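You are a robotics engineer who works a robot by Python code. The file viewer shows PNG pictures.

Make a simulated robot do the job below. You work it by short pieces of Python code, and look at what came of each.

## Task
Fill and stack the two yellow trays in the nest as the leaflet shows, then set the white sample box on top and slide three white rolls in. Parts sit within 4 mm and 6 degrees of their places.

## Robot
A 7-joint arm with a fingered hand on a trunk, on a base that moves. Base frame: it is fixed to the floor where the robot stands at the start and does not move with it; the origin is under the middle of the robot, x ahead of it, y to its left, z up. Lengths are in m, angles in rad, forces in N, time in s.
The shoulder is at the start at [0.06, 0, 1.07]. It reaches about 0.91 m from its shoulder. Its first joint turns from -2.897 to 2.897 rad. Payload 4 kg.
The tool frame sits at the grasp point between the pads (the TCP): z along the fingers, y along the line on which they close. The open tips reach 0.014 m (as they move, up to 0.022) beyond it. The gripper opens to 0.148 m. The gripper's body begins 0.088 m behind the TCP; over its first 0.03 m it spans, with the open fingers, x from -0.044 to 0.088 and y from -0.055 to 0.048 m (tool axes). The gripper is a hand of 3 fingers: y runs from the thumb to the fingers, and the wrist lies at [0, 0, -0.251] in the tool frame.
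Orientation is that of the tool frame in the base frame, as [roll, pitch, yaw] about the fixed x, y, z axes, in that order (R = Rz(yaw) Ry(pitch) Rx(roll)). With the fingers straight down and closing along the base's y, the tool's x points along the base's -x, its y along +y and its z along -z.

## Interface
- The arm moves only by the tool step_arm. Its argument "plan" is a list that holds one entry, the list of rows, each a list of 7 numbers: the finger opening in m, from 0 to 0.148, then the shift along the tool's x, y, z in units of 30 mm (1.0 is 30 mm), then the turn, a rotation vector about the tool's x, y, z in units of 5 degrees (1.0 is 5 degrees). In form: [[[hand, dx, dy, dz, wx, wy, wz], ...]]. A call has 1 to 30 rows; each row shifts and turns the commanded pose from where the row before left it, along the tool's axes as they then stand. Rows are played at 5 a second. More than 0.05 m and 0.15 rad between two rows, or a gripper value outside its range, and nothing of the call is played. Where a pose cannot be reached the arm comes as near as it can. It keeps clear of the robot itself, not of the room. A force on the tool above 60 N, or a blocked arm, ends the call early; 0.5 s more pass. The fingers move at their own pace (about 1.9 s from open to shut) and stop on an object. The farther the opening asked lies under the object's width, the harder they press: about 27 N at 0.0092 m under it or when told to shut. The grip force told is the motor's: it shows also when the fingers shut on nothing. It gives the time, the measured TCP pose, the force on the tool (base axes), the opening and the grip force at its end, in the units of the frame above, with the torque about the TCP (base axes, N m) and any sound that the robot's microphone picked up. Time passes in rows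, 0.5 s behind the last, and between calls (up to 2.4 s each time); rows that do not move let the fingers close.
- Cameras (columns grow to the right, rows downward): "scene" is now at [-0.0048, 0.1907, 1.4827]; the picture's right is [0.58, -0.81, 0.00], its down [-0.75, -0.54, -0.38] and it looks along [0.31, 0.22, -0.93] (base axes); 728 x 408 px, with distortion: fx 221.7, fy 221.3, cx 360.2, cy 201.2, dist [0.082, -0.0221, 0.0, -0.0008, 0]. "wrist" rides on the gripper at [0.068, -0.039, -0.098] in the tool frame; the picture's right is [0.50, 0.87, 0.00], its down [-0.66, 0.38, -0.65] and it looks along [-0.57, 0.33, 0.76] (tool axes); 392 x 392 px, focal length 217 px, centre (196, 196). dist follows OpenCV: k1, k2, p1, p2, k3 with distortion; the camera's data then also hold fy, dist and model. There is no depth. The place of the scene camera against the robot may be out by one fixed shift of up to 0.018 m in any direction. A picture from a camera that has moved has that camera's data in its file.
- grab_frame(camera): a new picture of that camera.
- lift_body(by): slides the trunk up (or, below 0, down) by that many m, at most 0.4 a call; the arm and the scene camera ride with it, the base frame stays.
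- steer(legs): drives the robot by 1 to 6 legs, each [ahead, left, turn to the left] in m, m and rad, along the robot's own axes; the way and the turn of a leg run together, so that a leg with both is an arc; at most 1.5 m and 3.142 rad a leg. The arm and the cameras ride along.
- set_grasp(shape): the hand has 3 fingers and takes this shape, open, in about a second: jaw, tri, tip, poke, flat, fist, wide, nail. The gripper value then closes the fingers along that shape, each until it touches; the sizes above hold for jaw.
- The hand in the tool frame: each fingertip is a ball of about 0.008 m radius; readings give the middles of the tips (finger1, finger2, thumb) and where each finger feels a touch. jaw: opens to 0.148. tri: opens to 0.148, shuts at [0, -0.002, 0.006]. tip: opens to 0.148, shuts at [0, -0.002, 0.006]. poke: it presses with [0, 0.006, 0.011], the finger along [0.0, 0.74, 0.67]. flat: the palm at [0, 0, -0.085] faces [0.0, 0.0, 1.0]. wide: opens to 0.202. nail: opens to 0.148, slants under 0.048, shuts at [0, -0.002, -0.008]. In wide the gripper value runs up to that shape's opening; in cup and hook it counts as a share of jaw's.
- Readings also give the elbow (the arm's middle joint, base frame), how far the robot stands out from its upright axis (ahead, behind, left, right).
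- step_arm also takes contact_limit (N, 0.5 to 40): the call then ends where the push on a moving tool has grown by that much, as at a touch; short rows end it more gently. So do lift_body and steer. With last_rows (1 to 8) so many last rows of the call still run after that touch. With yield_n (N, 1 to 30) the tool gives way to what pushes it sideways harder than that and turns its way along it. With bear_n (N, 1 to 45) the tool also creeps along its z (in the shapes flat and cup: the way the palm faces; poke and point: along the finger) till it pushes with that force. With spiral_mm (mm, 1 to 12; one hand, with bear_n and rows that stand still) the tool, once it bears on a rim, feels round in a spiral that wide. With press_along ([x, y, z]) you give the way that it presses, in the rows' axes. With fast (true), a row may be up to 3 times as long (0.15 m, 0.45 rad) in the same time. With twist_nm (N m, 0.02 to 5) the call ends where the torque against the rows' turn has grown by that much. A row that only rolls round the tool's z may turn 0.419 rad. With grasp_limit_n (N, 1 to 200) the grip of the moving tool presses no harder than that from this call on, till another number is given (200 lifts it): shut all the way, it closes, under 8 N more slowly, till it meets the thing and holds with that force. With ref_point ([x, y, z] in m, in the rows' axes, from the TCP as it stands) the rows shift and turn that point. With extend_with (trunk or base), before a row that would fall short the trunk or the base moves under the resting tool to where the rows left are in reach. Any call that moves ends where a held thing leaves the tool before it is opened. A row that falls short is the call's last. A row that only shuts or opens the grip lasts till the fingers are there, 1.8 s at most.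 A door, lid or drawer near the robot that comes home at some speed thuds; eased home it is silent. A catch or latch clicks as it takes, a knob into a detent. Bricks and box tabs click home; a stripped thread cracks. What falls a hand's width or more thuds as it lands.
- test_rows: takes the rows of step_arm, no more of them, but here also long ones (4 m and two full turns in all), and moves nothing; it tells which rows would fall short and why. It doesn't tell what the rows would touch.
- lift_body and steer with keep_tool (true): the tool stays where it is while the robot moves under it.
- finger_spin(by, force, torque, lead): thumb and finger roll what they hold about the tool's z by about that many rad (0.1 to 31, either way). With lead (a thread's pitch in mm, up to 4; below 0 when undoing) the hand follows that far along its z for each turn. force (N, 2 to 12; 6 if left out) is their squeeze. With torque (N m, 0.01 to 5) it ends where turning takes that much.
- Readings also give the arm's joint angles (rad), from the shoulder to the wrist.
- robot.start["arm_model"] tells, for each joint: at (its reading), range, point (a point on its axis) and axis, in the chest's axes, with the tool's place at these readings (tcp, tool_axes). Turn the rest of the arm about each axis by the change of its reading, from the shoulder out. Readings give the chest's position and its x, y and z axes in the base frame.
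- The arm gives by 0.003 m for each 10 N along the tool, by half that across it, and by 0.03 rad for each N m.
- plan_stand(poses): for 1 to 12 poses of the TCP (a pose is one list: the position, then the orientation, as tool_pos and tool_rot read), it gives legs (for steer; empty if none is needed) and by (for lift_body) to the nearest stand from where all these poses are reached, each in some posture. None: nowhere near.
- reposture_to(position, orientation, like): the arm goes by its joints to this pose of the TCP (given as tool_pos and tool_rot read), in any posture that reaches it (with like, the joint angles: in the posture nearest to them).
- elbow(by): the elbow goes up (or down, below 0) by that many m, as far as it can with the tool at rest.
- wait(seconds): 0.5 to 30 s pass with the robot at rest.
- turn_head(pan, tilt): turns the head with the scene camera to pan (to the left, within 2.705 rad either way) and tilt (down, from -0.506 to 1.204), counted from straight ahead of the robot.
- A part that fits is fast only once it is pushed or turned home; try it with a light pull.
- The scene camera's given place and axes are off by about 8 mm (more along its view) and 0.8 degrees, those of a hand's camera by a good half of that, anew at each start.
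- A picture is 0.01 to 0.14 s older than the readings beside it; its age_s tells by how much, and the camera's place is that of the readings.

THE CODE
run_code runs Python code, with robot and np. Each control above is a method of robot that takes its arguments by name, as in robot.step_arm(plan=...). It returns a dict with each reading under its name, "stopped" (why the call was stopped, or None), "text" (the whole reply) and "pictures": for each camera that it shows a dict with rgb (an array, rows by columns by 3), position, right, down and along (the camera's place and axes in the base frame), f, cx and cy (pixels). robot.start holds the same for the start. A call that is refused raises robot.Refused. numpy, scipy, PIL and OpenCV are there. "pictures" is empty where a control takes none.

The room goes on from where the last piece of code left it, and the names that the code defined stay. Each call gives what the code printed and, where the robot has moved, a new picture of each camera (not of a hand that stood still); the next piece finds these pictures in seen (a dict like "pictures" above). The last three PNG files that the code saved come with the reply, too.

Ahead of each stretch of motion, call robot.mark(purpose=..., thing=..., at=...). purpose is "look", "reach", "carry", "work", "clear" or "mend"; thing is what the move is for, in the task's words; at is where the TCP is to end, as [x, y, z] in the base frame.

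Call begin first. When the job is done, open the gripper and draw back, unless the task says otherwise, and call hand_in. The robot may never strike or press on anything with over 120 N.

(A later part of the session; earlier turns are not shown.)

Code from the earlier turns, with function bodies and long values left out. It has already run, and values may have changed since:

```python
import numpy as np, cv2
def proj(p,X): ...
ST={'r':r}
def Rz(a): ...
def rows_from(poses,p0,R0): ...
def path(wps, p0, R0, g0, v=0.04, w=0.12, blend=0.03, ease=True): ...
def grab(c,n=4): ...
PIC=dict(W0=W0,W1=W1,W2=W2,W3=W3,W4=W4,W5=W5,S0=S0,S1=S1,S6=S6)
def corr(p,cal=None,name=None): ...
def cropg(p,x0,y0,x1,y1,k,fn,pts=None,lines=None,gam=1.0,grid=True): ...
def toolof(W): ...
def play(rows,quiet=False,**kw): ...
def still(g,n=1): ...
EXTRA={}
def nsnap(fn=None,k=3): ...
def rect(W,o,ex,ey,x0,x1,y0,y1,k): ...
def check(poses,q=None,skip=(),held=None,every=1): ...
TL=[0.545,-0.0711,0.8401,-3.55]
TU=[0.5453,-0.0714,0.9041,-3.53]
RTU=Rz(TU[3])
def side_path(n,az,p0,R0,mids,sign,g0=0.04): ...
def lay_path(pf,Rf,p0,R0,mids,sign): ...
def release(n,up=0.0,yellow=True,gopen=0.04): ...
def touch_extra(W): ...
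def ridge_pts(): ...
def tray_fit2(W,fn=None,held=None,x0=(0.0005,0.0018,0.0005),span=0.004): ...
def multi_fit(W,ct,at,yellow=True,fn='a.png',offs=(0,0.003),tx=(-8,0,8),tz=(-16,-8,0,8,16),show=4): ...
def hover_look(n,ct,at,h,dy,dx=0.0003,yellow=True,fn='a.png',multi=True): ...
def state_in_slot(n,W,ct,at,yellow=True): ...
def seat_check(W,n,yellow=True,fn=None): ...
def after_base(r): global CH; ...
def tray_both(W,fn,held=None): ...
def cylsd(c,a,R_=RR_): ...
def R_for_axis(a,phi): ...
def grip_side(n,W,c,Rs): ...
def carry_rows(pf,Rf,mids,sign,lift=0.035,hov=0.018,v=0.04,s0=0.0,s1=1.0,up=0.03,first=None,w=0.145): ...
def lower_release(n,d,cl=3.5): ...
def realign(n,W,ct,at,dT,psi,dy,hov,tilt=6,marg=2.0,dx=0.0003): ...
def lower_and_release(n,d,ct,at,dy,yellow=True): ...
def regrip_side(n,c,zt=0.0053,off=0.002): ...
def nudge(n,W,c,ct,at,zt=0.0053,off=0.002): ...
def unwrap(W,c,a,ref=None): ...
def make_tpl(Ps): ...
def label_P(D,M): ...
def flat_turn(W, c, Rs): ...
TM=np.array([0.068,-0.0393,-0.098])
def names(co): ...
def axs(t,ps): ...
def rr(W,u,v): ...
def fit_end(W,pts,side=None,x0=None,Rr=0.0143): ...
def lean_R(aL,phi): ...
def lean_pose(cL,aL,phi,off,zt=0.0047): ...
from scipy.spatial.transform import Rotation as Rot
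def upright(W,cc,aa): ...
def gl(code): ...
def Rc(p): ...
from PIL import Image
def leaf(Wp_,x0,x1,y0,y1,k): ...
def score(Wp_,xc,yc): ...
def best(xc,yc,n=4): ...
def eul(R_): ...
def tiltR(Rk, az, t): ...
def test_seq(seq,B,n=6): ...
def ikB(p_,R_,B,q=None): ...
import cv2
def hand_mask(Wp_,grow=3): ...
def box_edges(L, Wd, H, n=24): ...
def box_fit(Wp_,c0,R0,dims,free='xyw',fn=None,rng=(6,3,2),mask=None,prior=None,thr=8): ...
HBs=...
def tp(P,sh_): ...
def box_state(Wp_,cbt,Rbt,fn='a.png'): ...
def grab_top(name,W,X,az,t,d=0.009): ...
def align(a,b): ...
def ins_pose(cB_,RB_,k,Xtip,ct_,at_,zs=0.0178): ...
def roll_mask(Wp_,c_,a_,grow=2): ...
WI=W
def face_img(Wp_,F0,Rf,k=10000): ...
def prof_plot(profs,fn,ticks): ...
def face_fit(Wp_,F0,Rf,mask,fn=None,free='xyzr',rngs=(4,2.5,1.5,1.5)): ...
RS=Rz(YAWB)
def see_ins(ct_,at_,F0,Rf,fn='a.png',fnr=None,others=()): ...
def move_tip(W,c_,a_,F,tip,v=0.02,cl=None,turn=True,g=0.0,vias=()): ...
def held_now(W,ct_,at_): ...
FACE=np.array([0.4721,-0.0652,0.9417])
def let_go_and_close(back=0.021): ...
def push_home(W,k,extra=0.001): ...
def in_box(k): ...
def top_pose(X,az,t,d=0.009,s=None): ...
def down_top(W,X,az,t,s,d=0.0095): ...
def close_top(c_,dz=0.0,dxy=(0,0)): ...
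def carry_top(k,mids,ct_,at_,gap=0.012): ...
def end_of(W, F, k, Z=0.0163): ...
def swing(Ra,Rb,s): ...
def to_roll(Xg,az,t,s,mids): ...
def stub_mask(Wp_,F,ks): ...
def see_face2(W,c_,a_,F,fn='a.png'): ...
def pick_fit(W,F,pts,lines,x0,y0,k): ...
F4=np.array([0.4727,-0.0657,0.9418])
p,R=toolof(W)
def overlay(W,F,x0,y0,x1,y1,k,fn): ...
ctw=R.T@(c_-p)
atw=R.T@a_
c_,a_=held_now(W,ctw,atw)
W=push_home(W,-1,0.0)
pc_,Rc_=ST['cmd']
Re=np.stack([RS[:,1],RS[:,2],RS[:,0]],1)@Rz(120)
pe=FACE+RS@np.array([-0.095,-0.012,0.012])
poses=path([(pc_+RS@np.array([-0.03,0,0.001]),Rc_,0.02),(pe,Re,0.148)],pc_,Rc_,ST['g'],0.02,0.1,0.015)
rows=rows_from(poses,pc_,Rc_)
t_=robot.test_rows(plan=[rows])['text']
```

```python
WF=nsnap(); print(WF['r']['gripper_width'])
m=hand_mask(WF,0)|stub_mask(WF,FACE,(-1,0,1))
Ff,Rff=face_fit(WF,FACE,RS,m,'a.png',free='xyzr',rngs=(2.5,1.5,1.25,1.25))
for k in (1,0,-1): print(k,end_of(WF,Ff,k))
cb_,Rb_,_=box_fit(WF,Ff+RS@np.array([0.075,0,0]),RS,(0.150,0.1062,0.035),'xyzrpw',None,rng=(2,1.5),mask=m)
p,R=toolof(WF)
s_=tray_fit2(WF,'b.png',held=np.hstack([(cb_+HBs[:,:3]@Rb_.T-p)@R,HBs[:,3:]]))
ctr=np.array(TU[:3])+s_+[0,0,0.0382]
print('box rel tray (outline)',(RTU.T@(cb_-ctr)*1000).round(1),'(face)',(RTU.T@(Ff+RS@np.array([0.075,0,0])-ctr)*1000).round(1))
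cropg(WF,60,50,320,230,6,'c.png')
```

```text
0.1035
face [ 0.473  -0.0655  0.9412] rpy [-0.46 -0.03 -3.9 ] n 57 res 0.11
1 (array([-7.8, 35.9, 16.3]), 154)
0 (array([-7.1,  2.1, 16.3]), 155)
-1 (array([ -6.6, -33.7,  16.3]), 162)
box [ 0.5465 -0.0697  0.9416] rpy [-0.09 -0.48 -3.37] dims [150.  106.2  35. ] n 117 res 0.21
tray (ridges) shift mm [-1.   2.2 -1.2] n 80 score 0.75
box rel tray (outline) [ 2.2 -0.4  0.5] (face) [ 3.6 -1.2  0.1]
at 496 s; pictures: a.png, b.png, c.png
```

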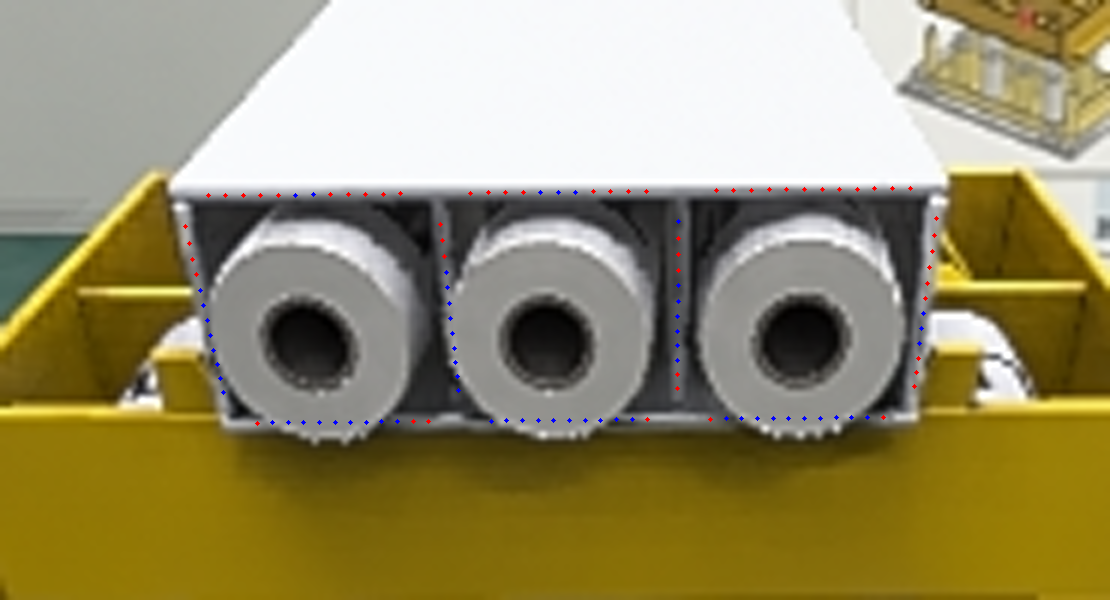

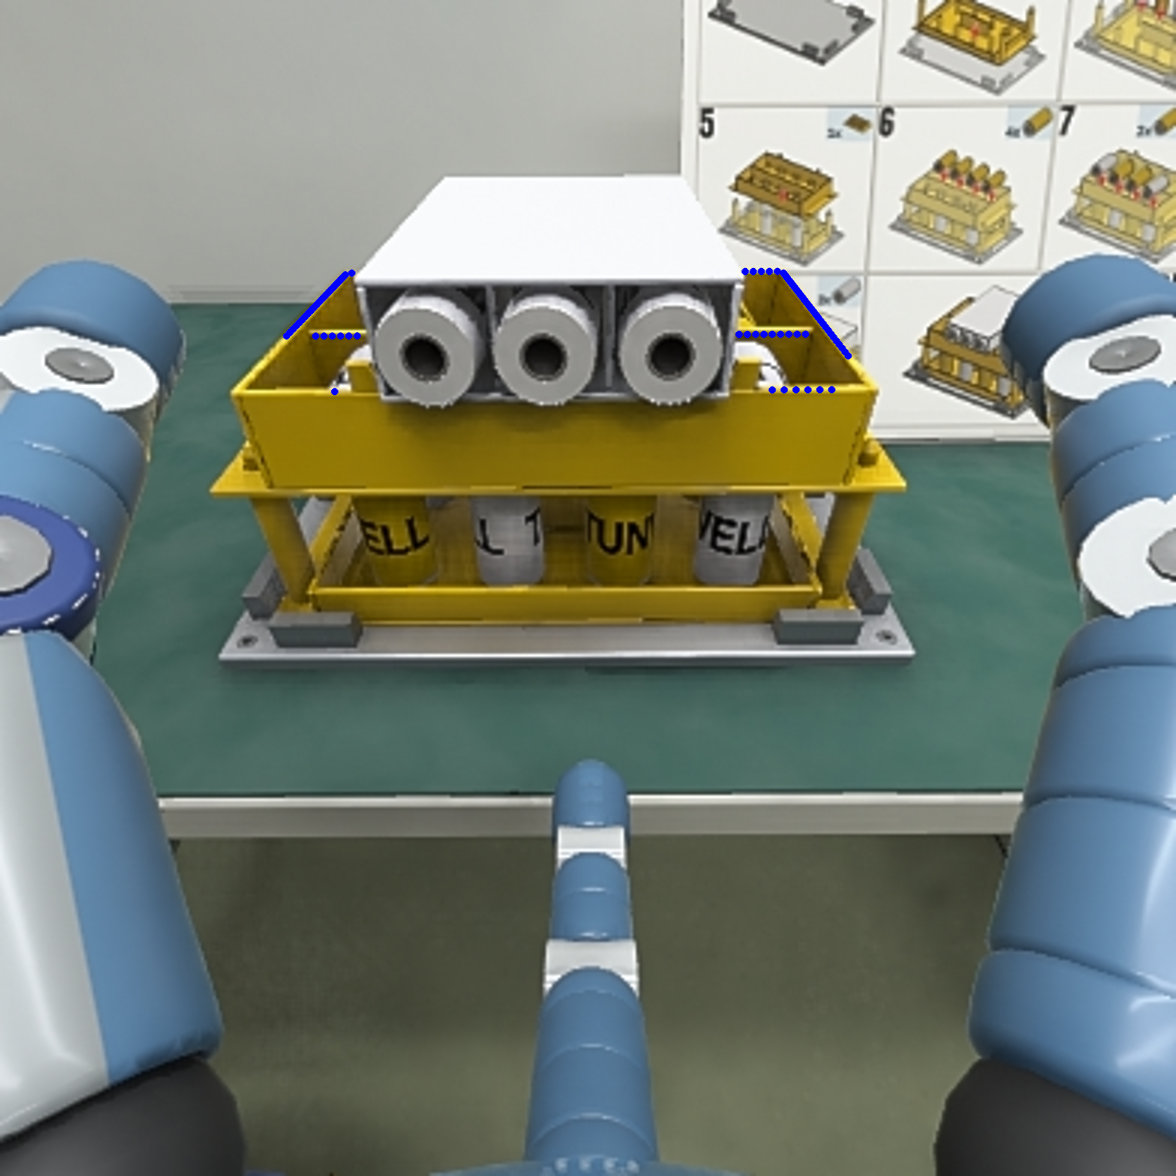

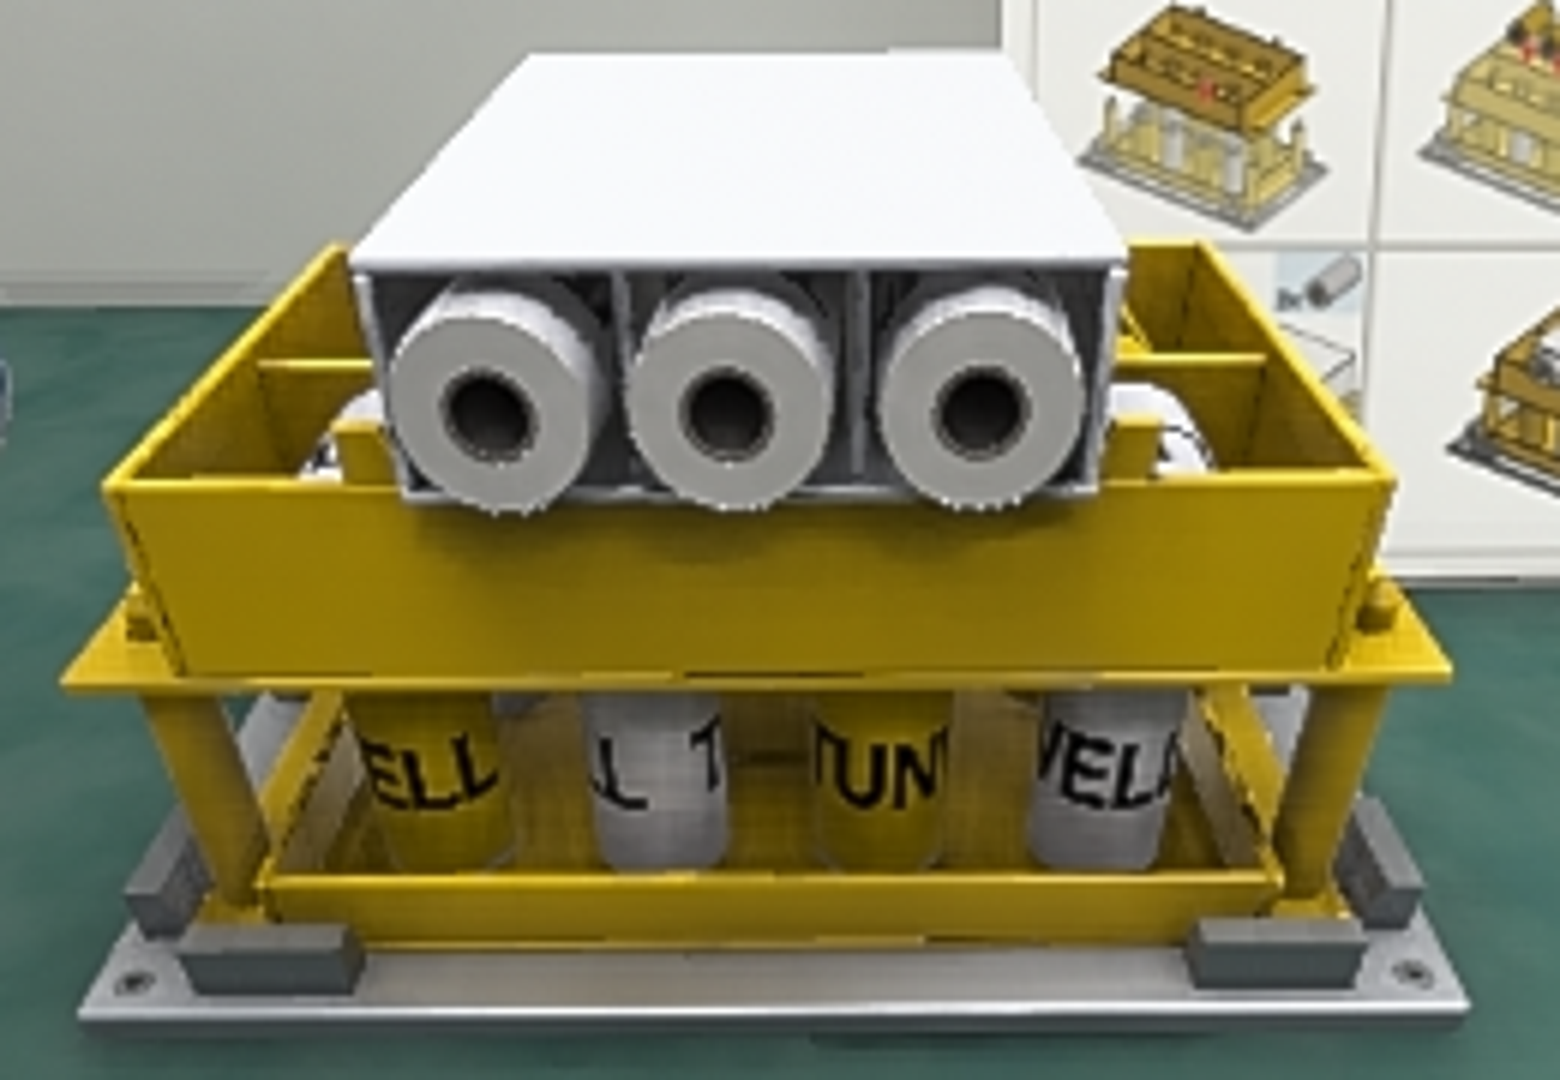

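```python
print(WI['r']['pictures'].keys(), WF['r']['pictures'].keys(), list(PIC.keys())[-22:])
def plane_img(Wp_,z,x0=-0.09,x1=-0.05,y0=-0.11,y1=0.11,k=7000):
    return np.asarray(rect(Wp_,np.array([0.5453,-0.0696,z]),-RTU[:,1],RTU[:,0],y0,y1,x0,x1,k)).astype(np.uint8)
out=[]
for Wp_ in (WI,PIC[list(PIC.keys())[-4]],WF):
    im=plane_img(Wp_,0.9418)[:280,:1540].copy()
    for X in range(-90,-49,5): cv2.line(im,(0,int((-50-X)*7)),(30,int((-50-X)*7)),(255,0,0),1)
    out.append(im)
Image.fromarray(np.vstack(out)).save('a.png')
im=plane_img(WF,0.9418,k=10000).astype(np.float32); Xax=-50-(np.arange(im.shape[0])+.5)/10
def col(y0,y1): return im[:,int((110-y1)*10):int((110-y0)*10)].mean((1,2))
prof_plot([(Xax[::-1],col(75,95)[::-1]),(Xax[::-1],col(-95,-75)[::-1]),(Xax[::-1],col(47,52)[::-1]),(Xax[::-1],col(15,21)[::-1]),(Xax[::-1],col(-20,-13)[::-1]),(Xax[::-1],col(-52,-46)[::-1])],'b.png',[2]*6)
```

```text
dict_keys([]) dict_keys([]) ['W175', 'W176', 'W177', 'W178', 'W179', 'W180', 'W181', 'W182', 'W183', 'W184', 'W185', 'W186', 'W187', 'W188', 'W189', 'W190', 'W191', 'W192', 'W193', 'W194', 'W195', 'W196']
at 496 s; pictures: a.png, b.png
```

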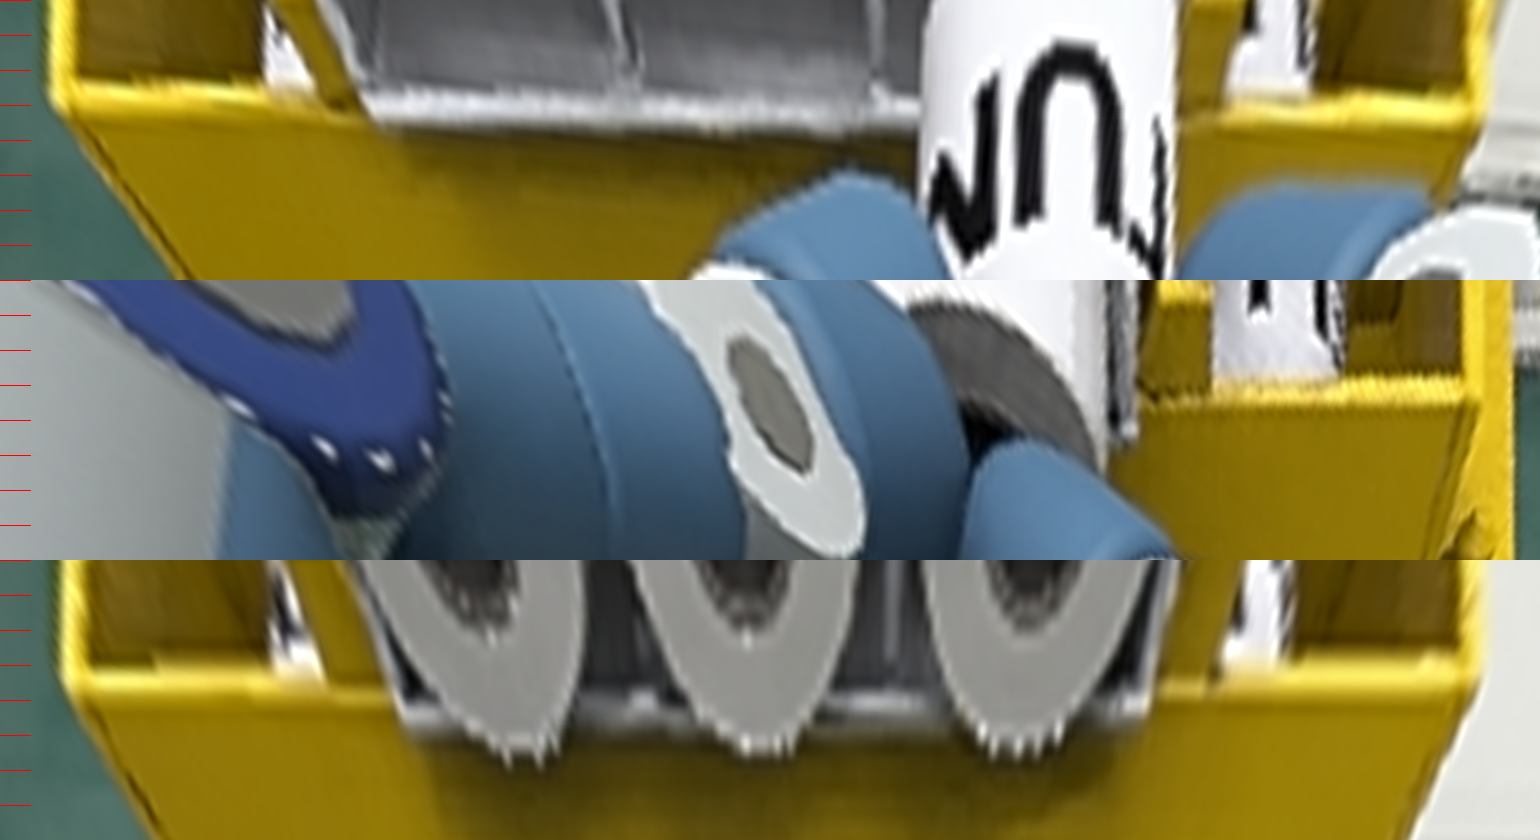

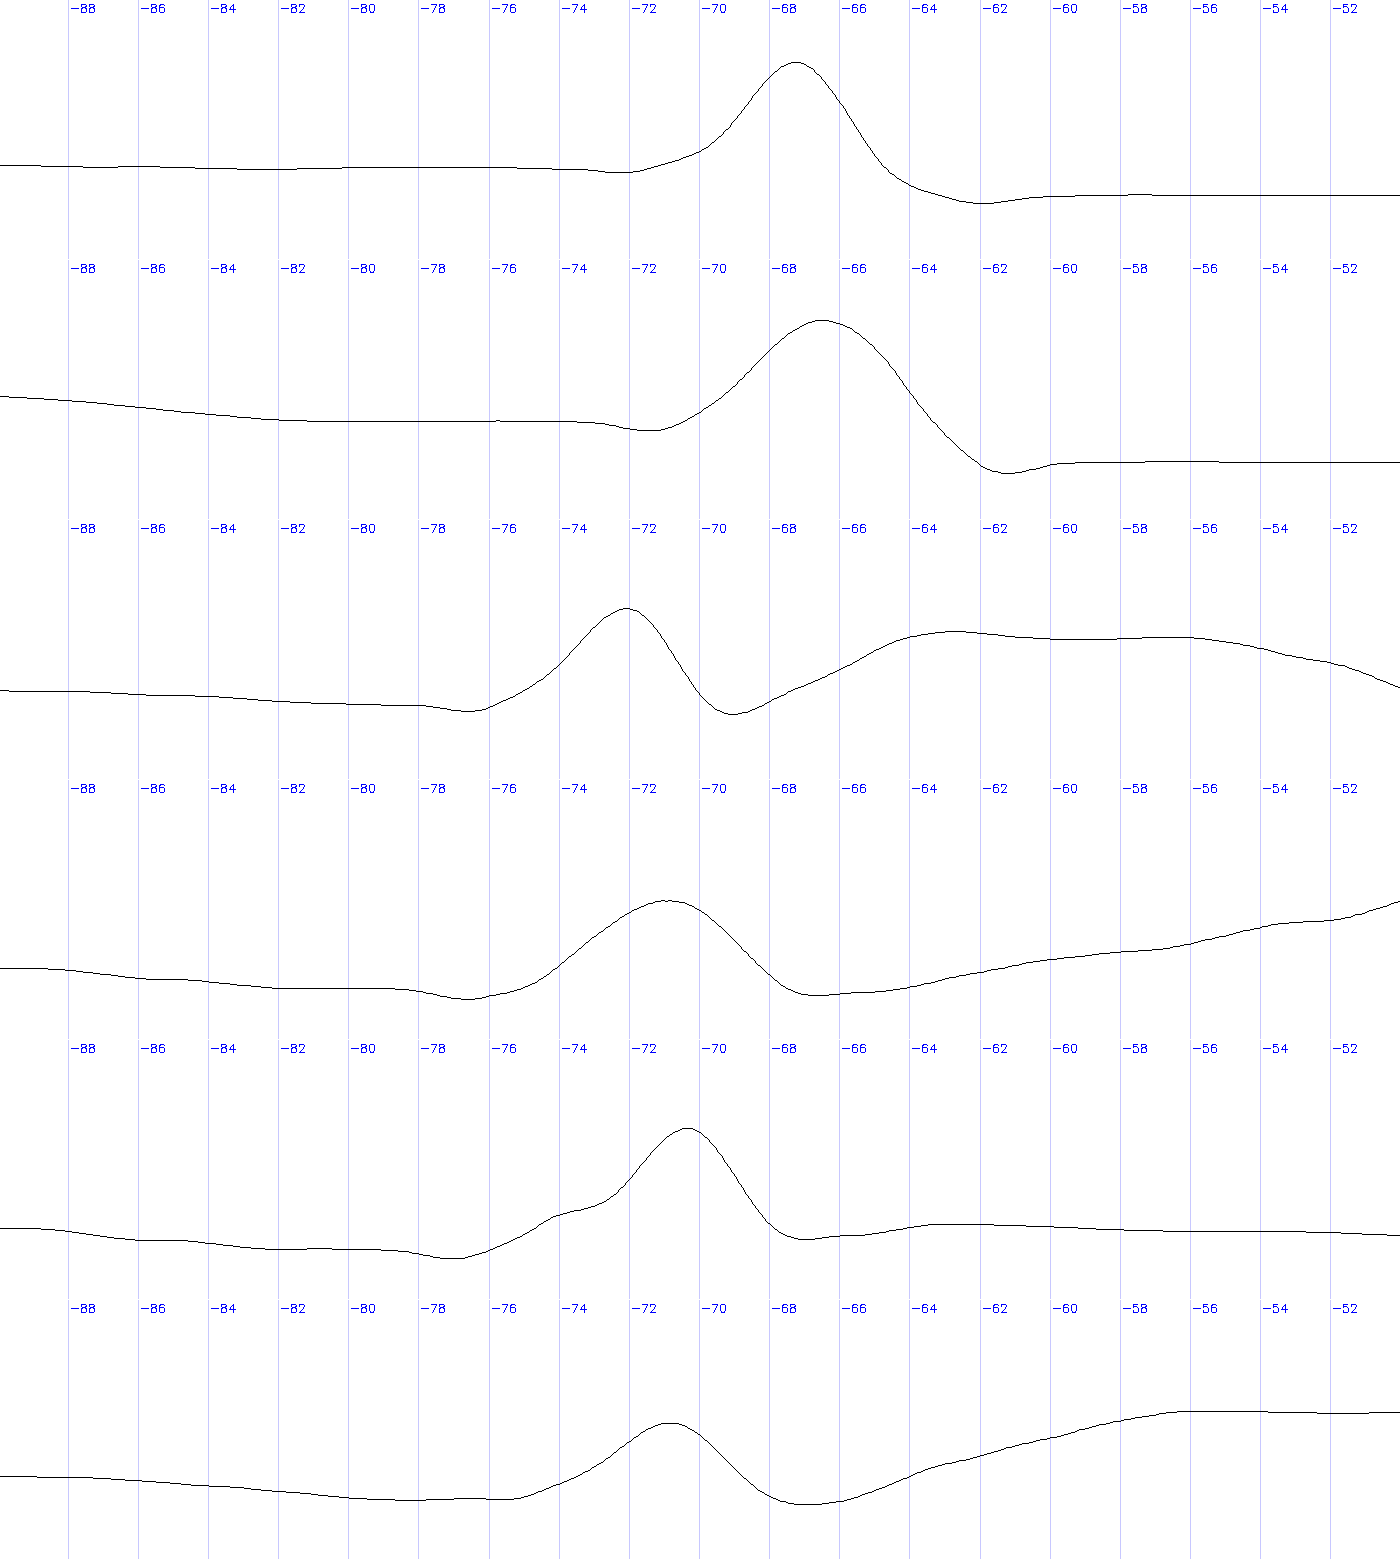

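```python
print('TM',TM,'TL',TL,'TU',TU)
def ridge_X(Wp_,z,yr,x0,x1):
    im=np.asarray(rect(Wp_,np.array([0.5453,-0.0696,z]),-RTU[:,1],RTU[:,0],-yr[1],-yr[0],x0,x1,10000)).astype(np.float32)
    X=x1*1000-(np.arange(im.shape[0])+.5)/10
    return X[::-1],im.mean((1,2))[::-1]
Wb=PIC['W175'] 
for nm,Wp_ in (('WI',WI),('WF',WF)): print(nm,(RTU.T@(corr(Wp_)['position']-np.array([0.5453,-0.0696,0.8331]))).round(4))
P_=[]
for z,yr in ((0.8391,(-0.075,-0.06)),(0.8561,(-0.075,-0.06)),(0.9418,(-0.095,-0.075))):
    for Wp_ in (WI,WF): P_.append(ridge_X(Wp_,z,yr,-0.095,-0.045))
prof_plot(P_,'a.png',[2]*6)
```

```text
TM [ 0.068  -0.0393 -0.098 ] TL [0.545, -0.0711, 0.8401, -3.55] TU [0.5453, -0.0714, 0.9041, -3.53]
WI [-0.24   -0.0232  0.2091]
WF [-0.2621 -0.011   0.1956]
at 496 s; pictures: a.png
```

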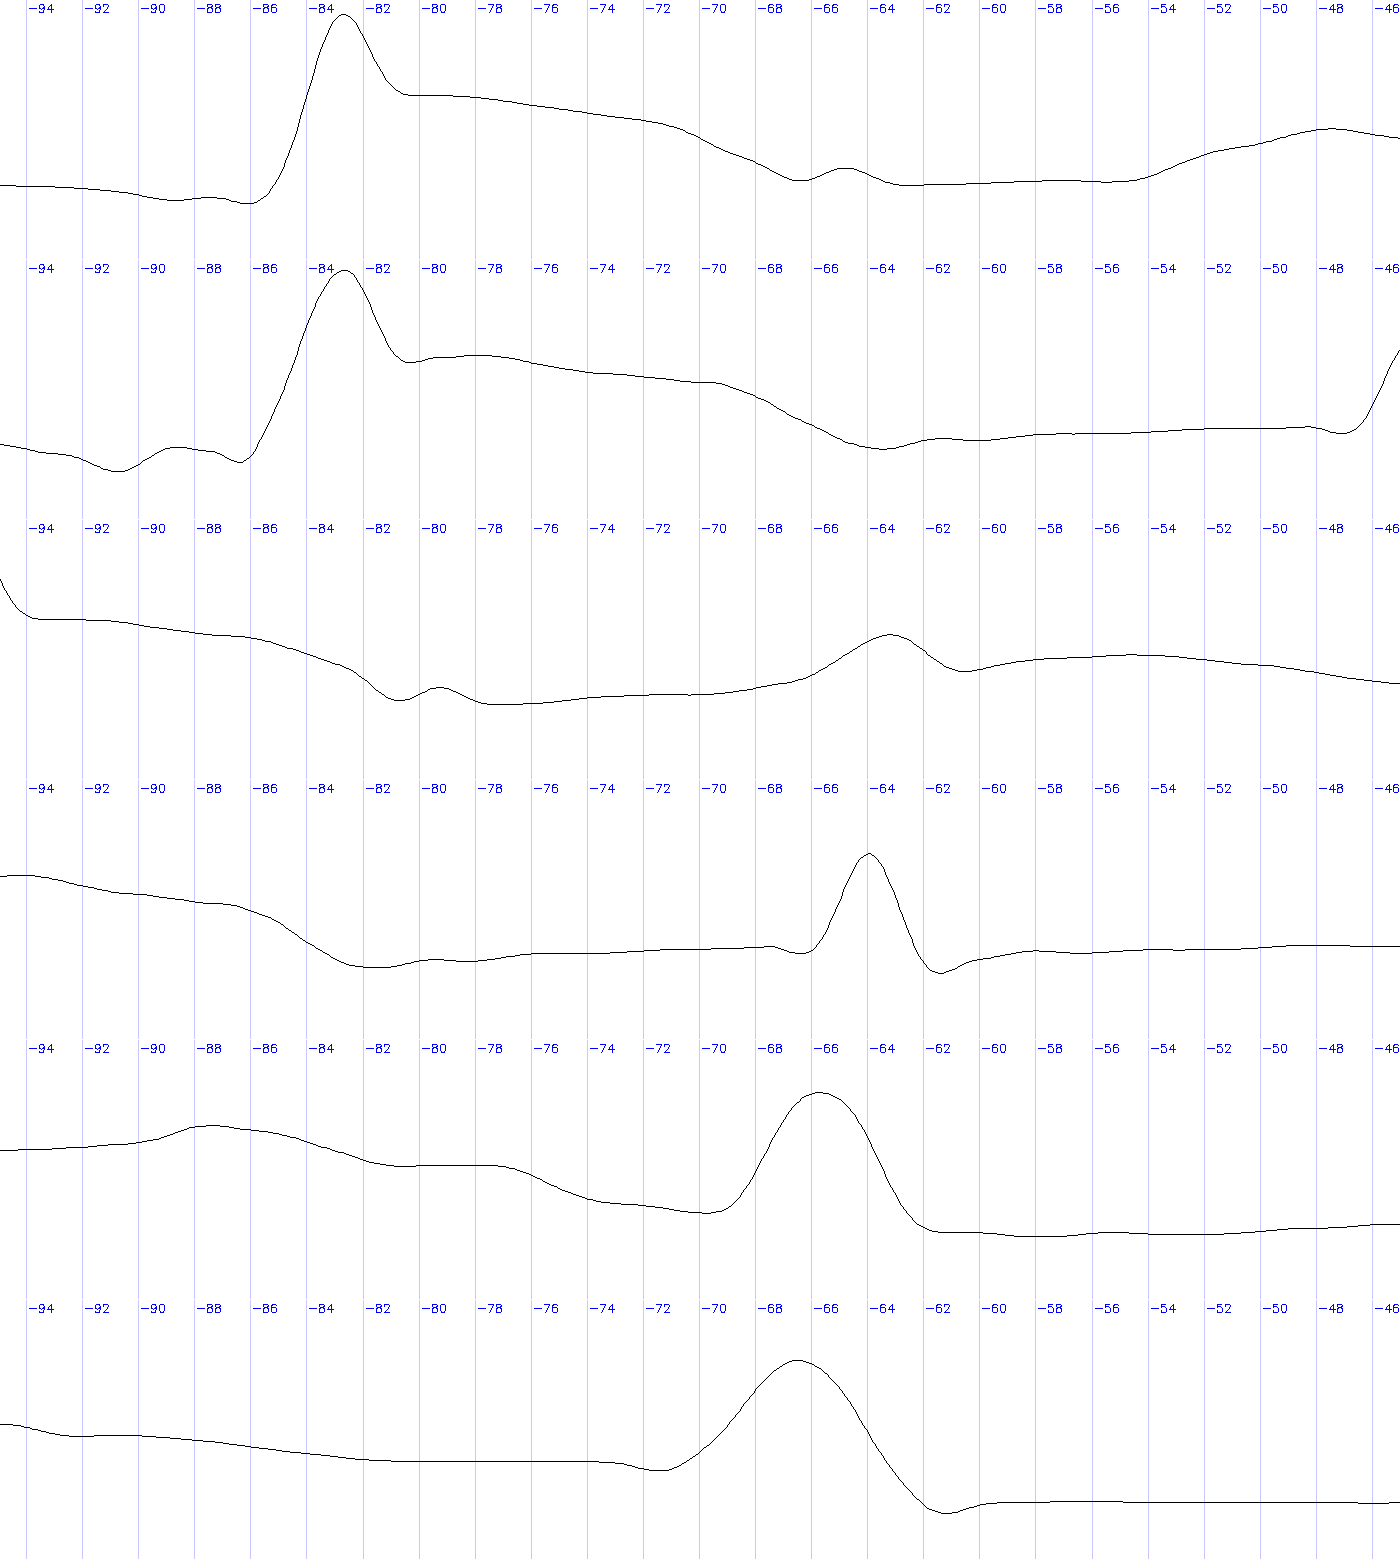

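```python
pc_,Rc_=ST['cmd']
pe=pc_+RS@np.array([-0.045,-0.01,0.075])
Re=Rot.from_rotvec(RS[:,1]*np.radians(12)).as_matrix()@Rc_
poses=path([(pe,Re,0.148)],pc_,Rc_,0.148,0.025,0.1)
rows=rows_from(poses,pc_,Rc_)
t_=robot.test_rows(plan=[rows])['text']; print(len(rows),t_.split('fingertips')[0][:300]); check(poses)
if 'every row' in t_:
    robot.mark(purpose='clear',thing='finished sample stack',at=[float(v) for v in pe])
    r=play(rows)
    WG=nsnap(); cropg(WG,80,70,310,260,6,'a.png')
    S_=grab('scene'); Image.fromarray(np.asarray(S_['rgb']).astype(np.uint8)[160:280,460:640]).resize((1260,840),Image.LANCZOS).save('b.png')
```

```text
6 every row is in reach

hand mm [(43.7, 'table'), (64.9, 'table'), (86.5, 'table'), (108.2, 'table'), (124.6, 'table'), (131.2, 'table')] min (43.7, 'table', 0) | arm (0.248, 'table') ik 0.0 q [ 1.65  0.51 -0.31  2.17  1.3   1.64 -0.63] margin 0.28
t 497.3 stop None | pos [ 0.3314 -0.0764  1.0269] err mm [ 0.5  1.2 -1.8] mrad [ 0. -4. -0.] rd [-1.  -2.9 -0.4] F [-0.3, 0.0, 0.2] T [0.03, 0.01, -0.03] w 0.1465 gf 0.0 q [1.597, 0.529, -0.37, 2.162, 1.309, 1.672, -0.637]
  > fingertips: [[0.071, 0.0411, 0.0058], [-0.0711, 0.0406, 0.0048], [0.0006, -0.0823, 0.0059]]
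at 497 s; pictures: scene, wrist, a.png, b.png
```

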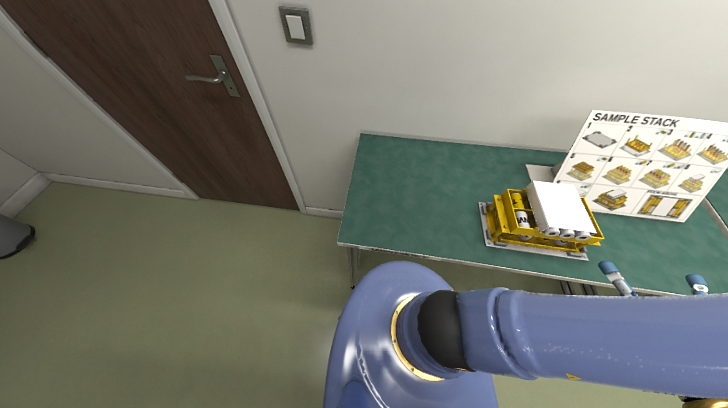

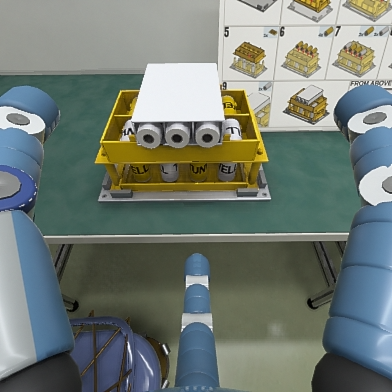

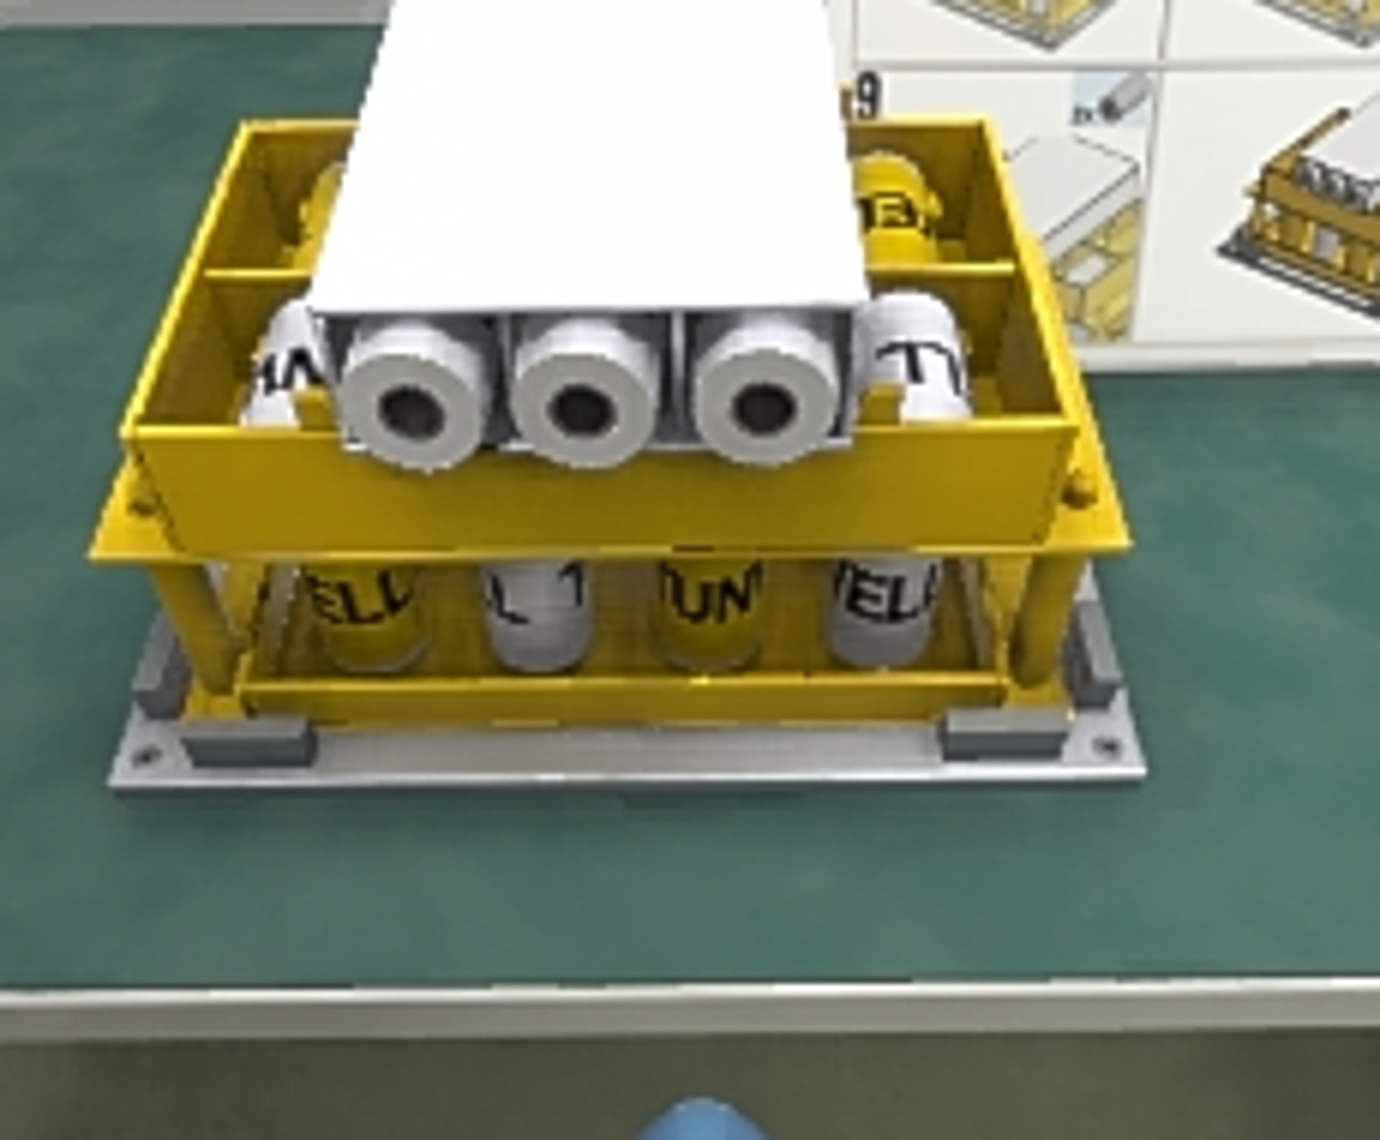

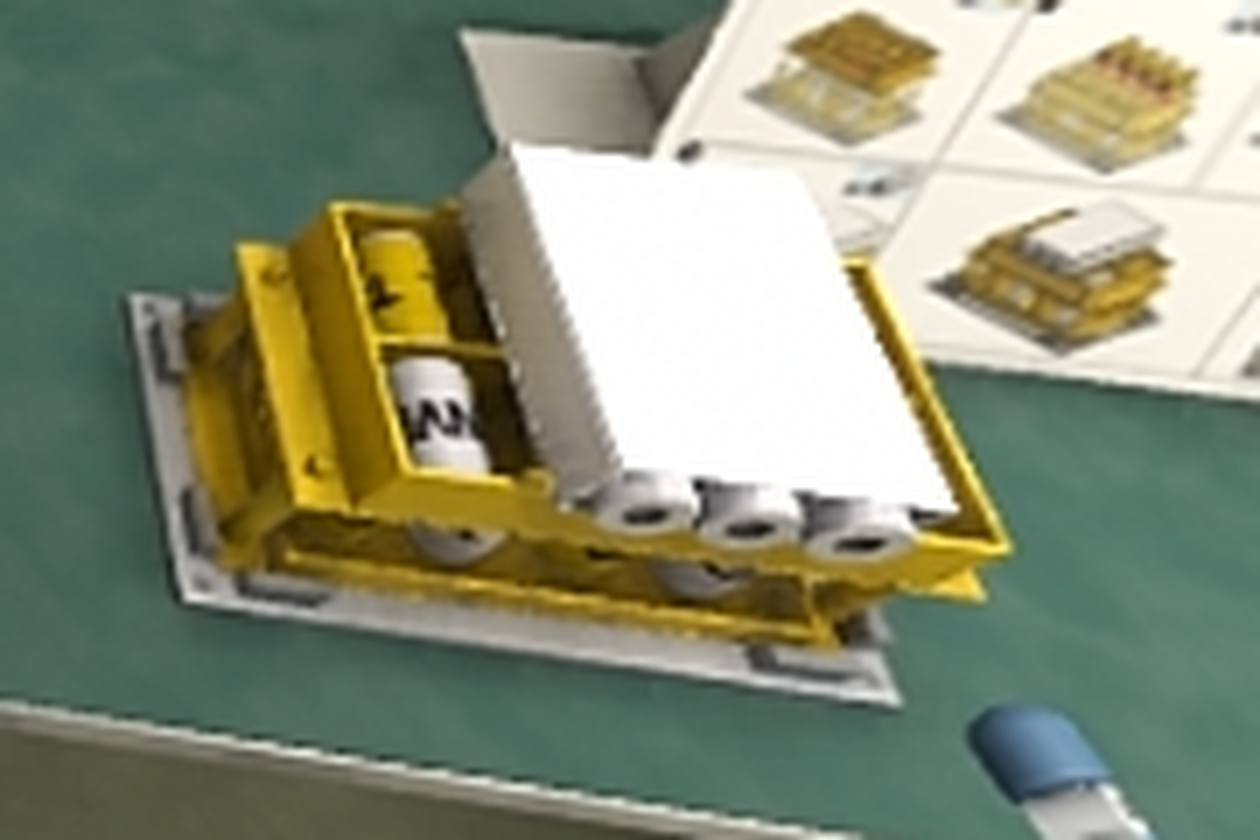

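```python
def lines_X(Wp_,z,yr,x0,x1,scene=False):
    q_=corr(Wp_); X=np.arange(x0,x1,0.0001); Y=np.arange(yr[0],yr[1],0.0005)
    P=np.array([0.5453,-0.0696,z])+X[:,None,None]*RTU[:,0]+Y[None,:,None]*RTU[:,1]
    uv=np.asarray(proj(q_,P.reshape(-1,3))).reshape(len(X),len(Y),2).astype(np.float32)
    im=cv2.remap(np.asarray(Wp_['rgb'],np.float32),uv[...,0],uv[...,1],cv2.INTER_CUBIC)
    return X*1000,im.mean((1,2))
for nm,Wp_ in (('WF',WF),('WG',WG),('S',S_)): print(nm,(RTU.T@(corr(Wp_)['position']-np.array([0.5453,-0.0696,0.9418]))).round(4))
P_=[lines_X(WG,0.9418,(0.075,0.095),-0.09,0.09),lines_X(WG,0.9418,(-0.098,-0.082),-0.09,0.09),lines_X(WG,0.9768,(-0.04,0.04),-0.09,0.09),
    lines_X(S_,0.9418,(0.072,0.095),-0.09,0.09),lines_X(S_,0.9768,(0.005,0.045),-0.09,0.09),lines_X(WF,0.9768,(-0.04,0.04),-0.09,0.09)]
prof_plot(P_,'a.png',[5]*6)
```

```text
WF [-0.2621 -0.011   0.0869]
WG [-0.2902 -0.02    0.1791]
S [-0.4048  0.4896  0.5544]
at 497 s; pictures: a.png
```

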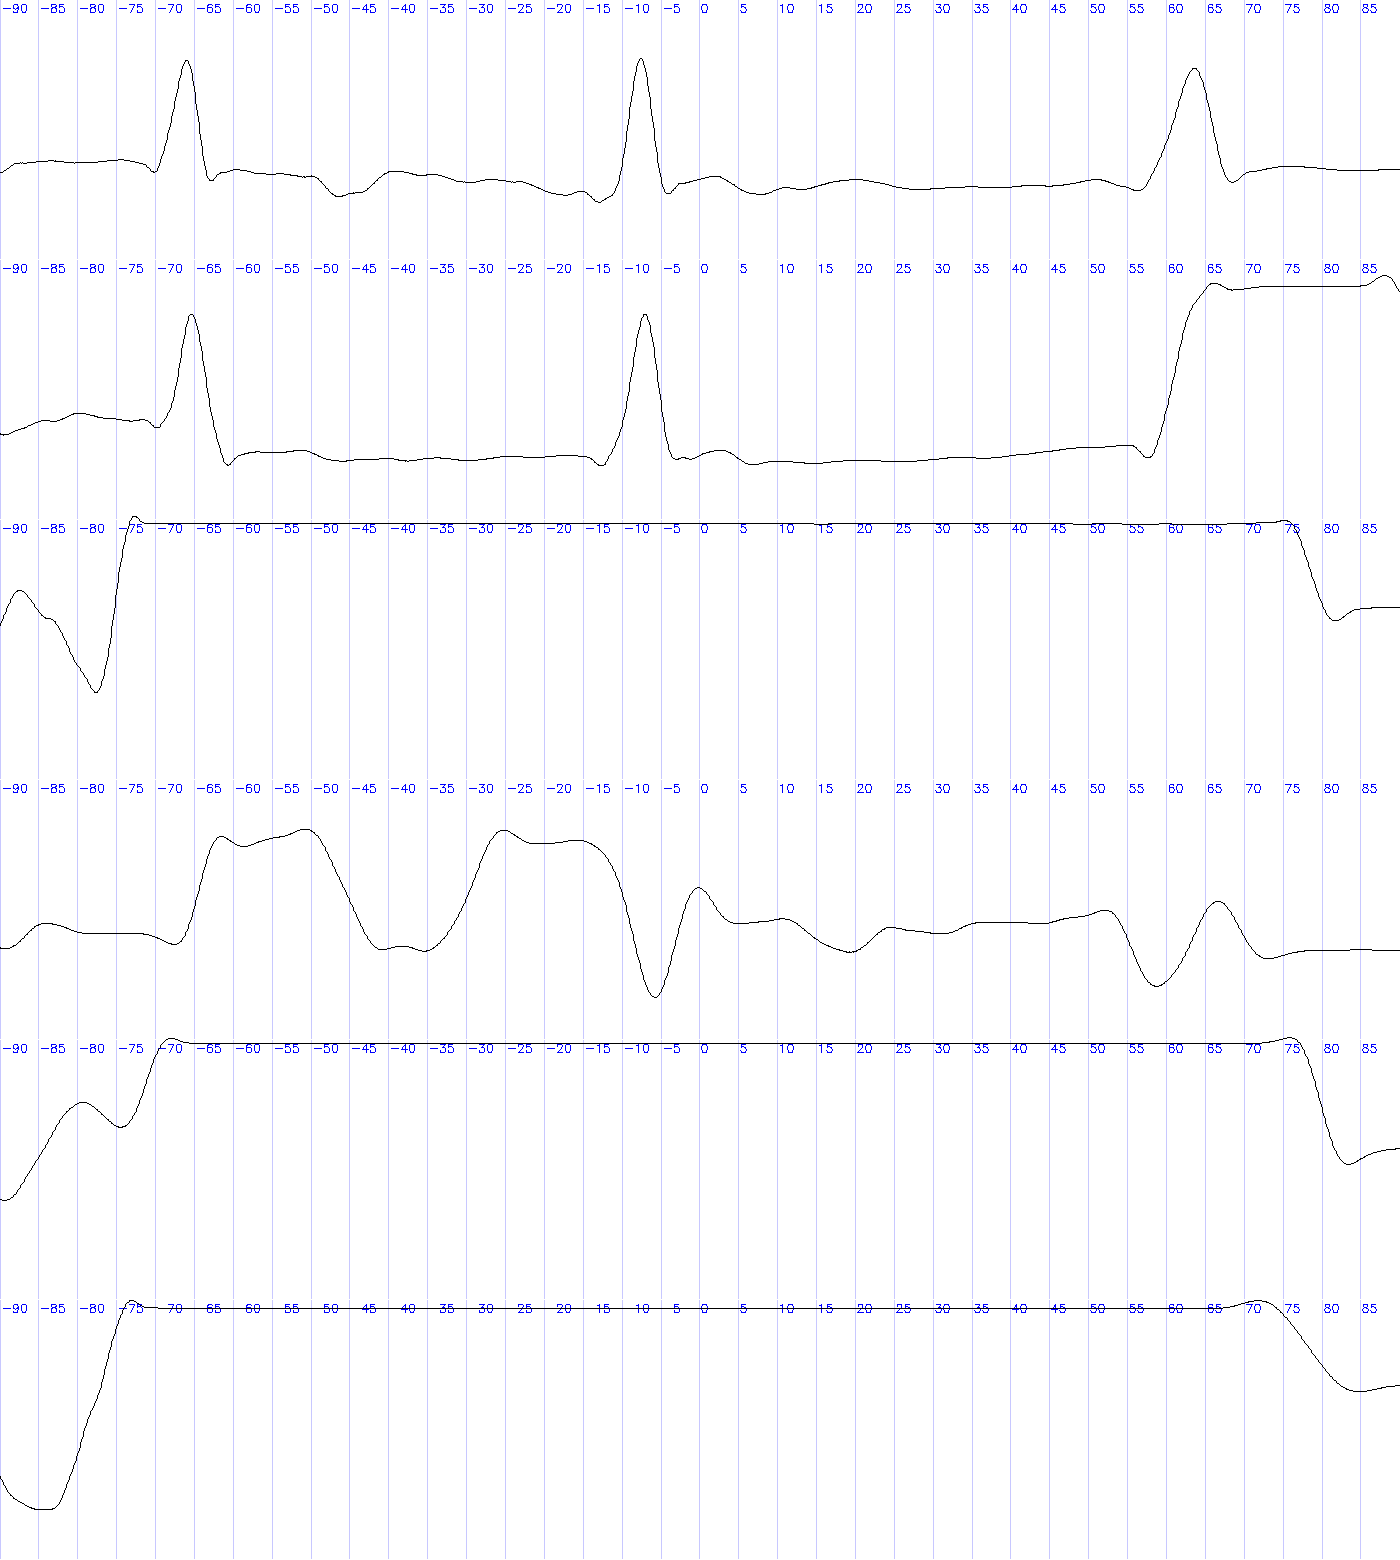

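```python
from PIL import Image
r1 = robot.grab_frame(camera="scene")
r2 = robot.grab_frame(camera="wrist")
ps = r1["pictures"]["scene"]; pw = r2["pictures"]["wrist"]
Image.fromarray(ps["rgb"]).resize((1456,816), Image.LANCZOS).save("fin_scene.png")
Image.fromarray(pw["rgb"]).resize((1176,1176), Image.LANCZOS).save("fin_wrist.png")
print(r2["text"][:900])
```

```text
taken
at 497 s; pictures: fin_scene.png, fin_wrist.png
```

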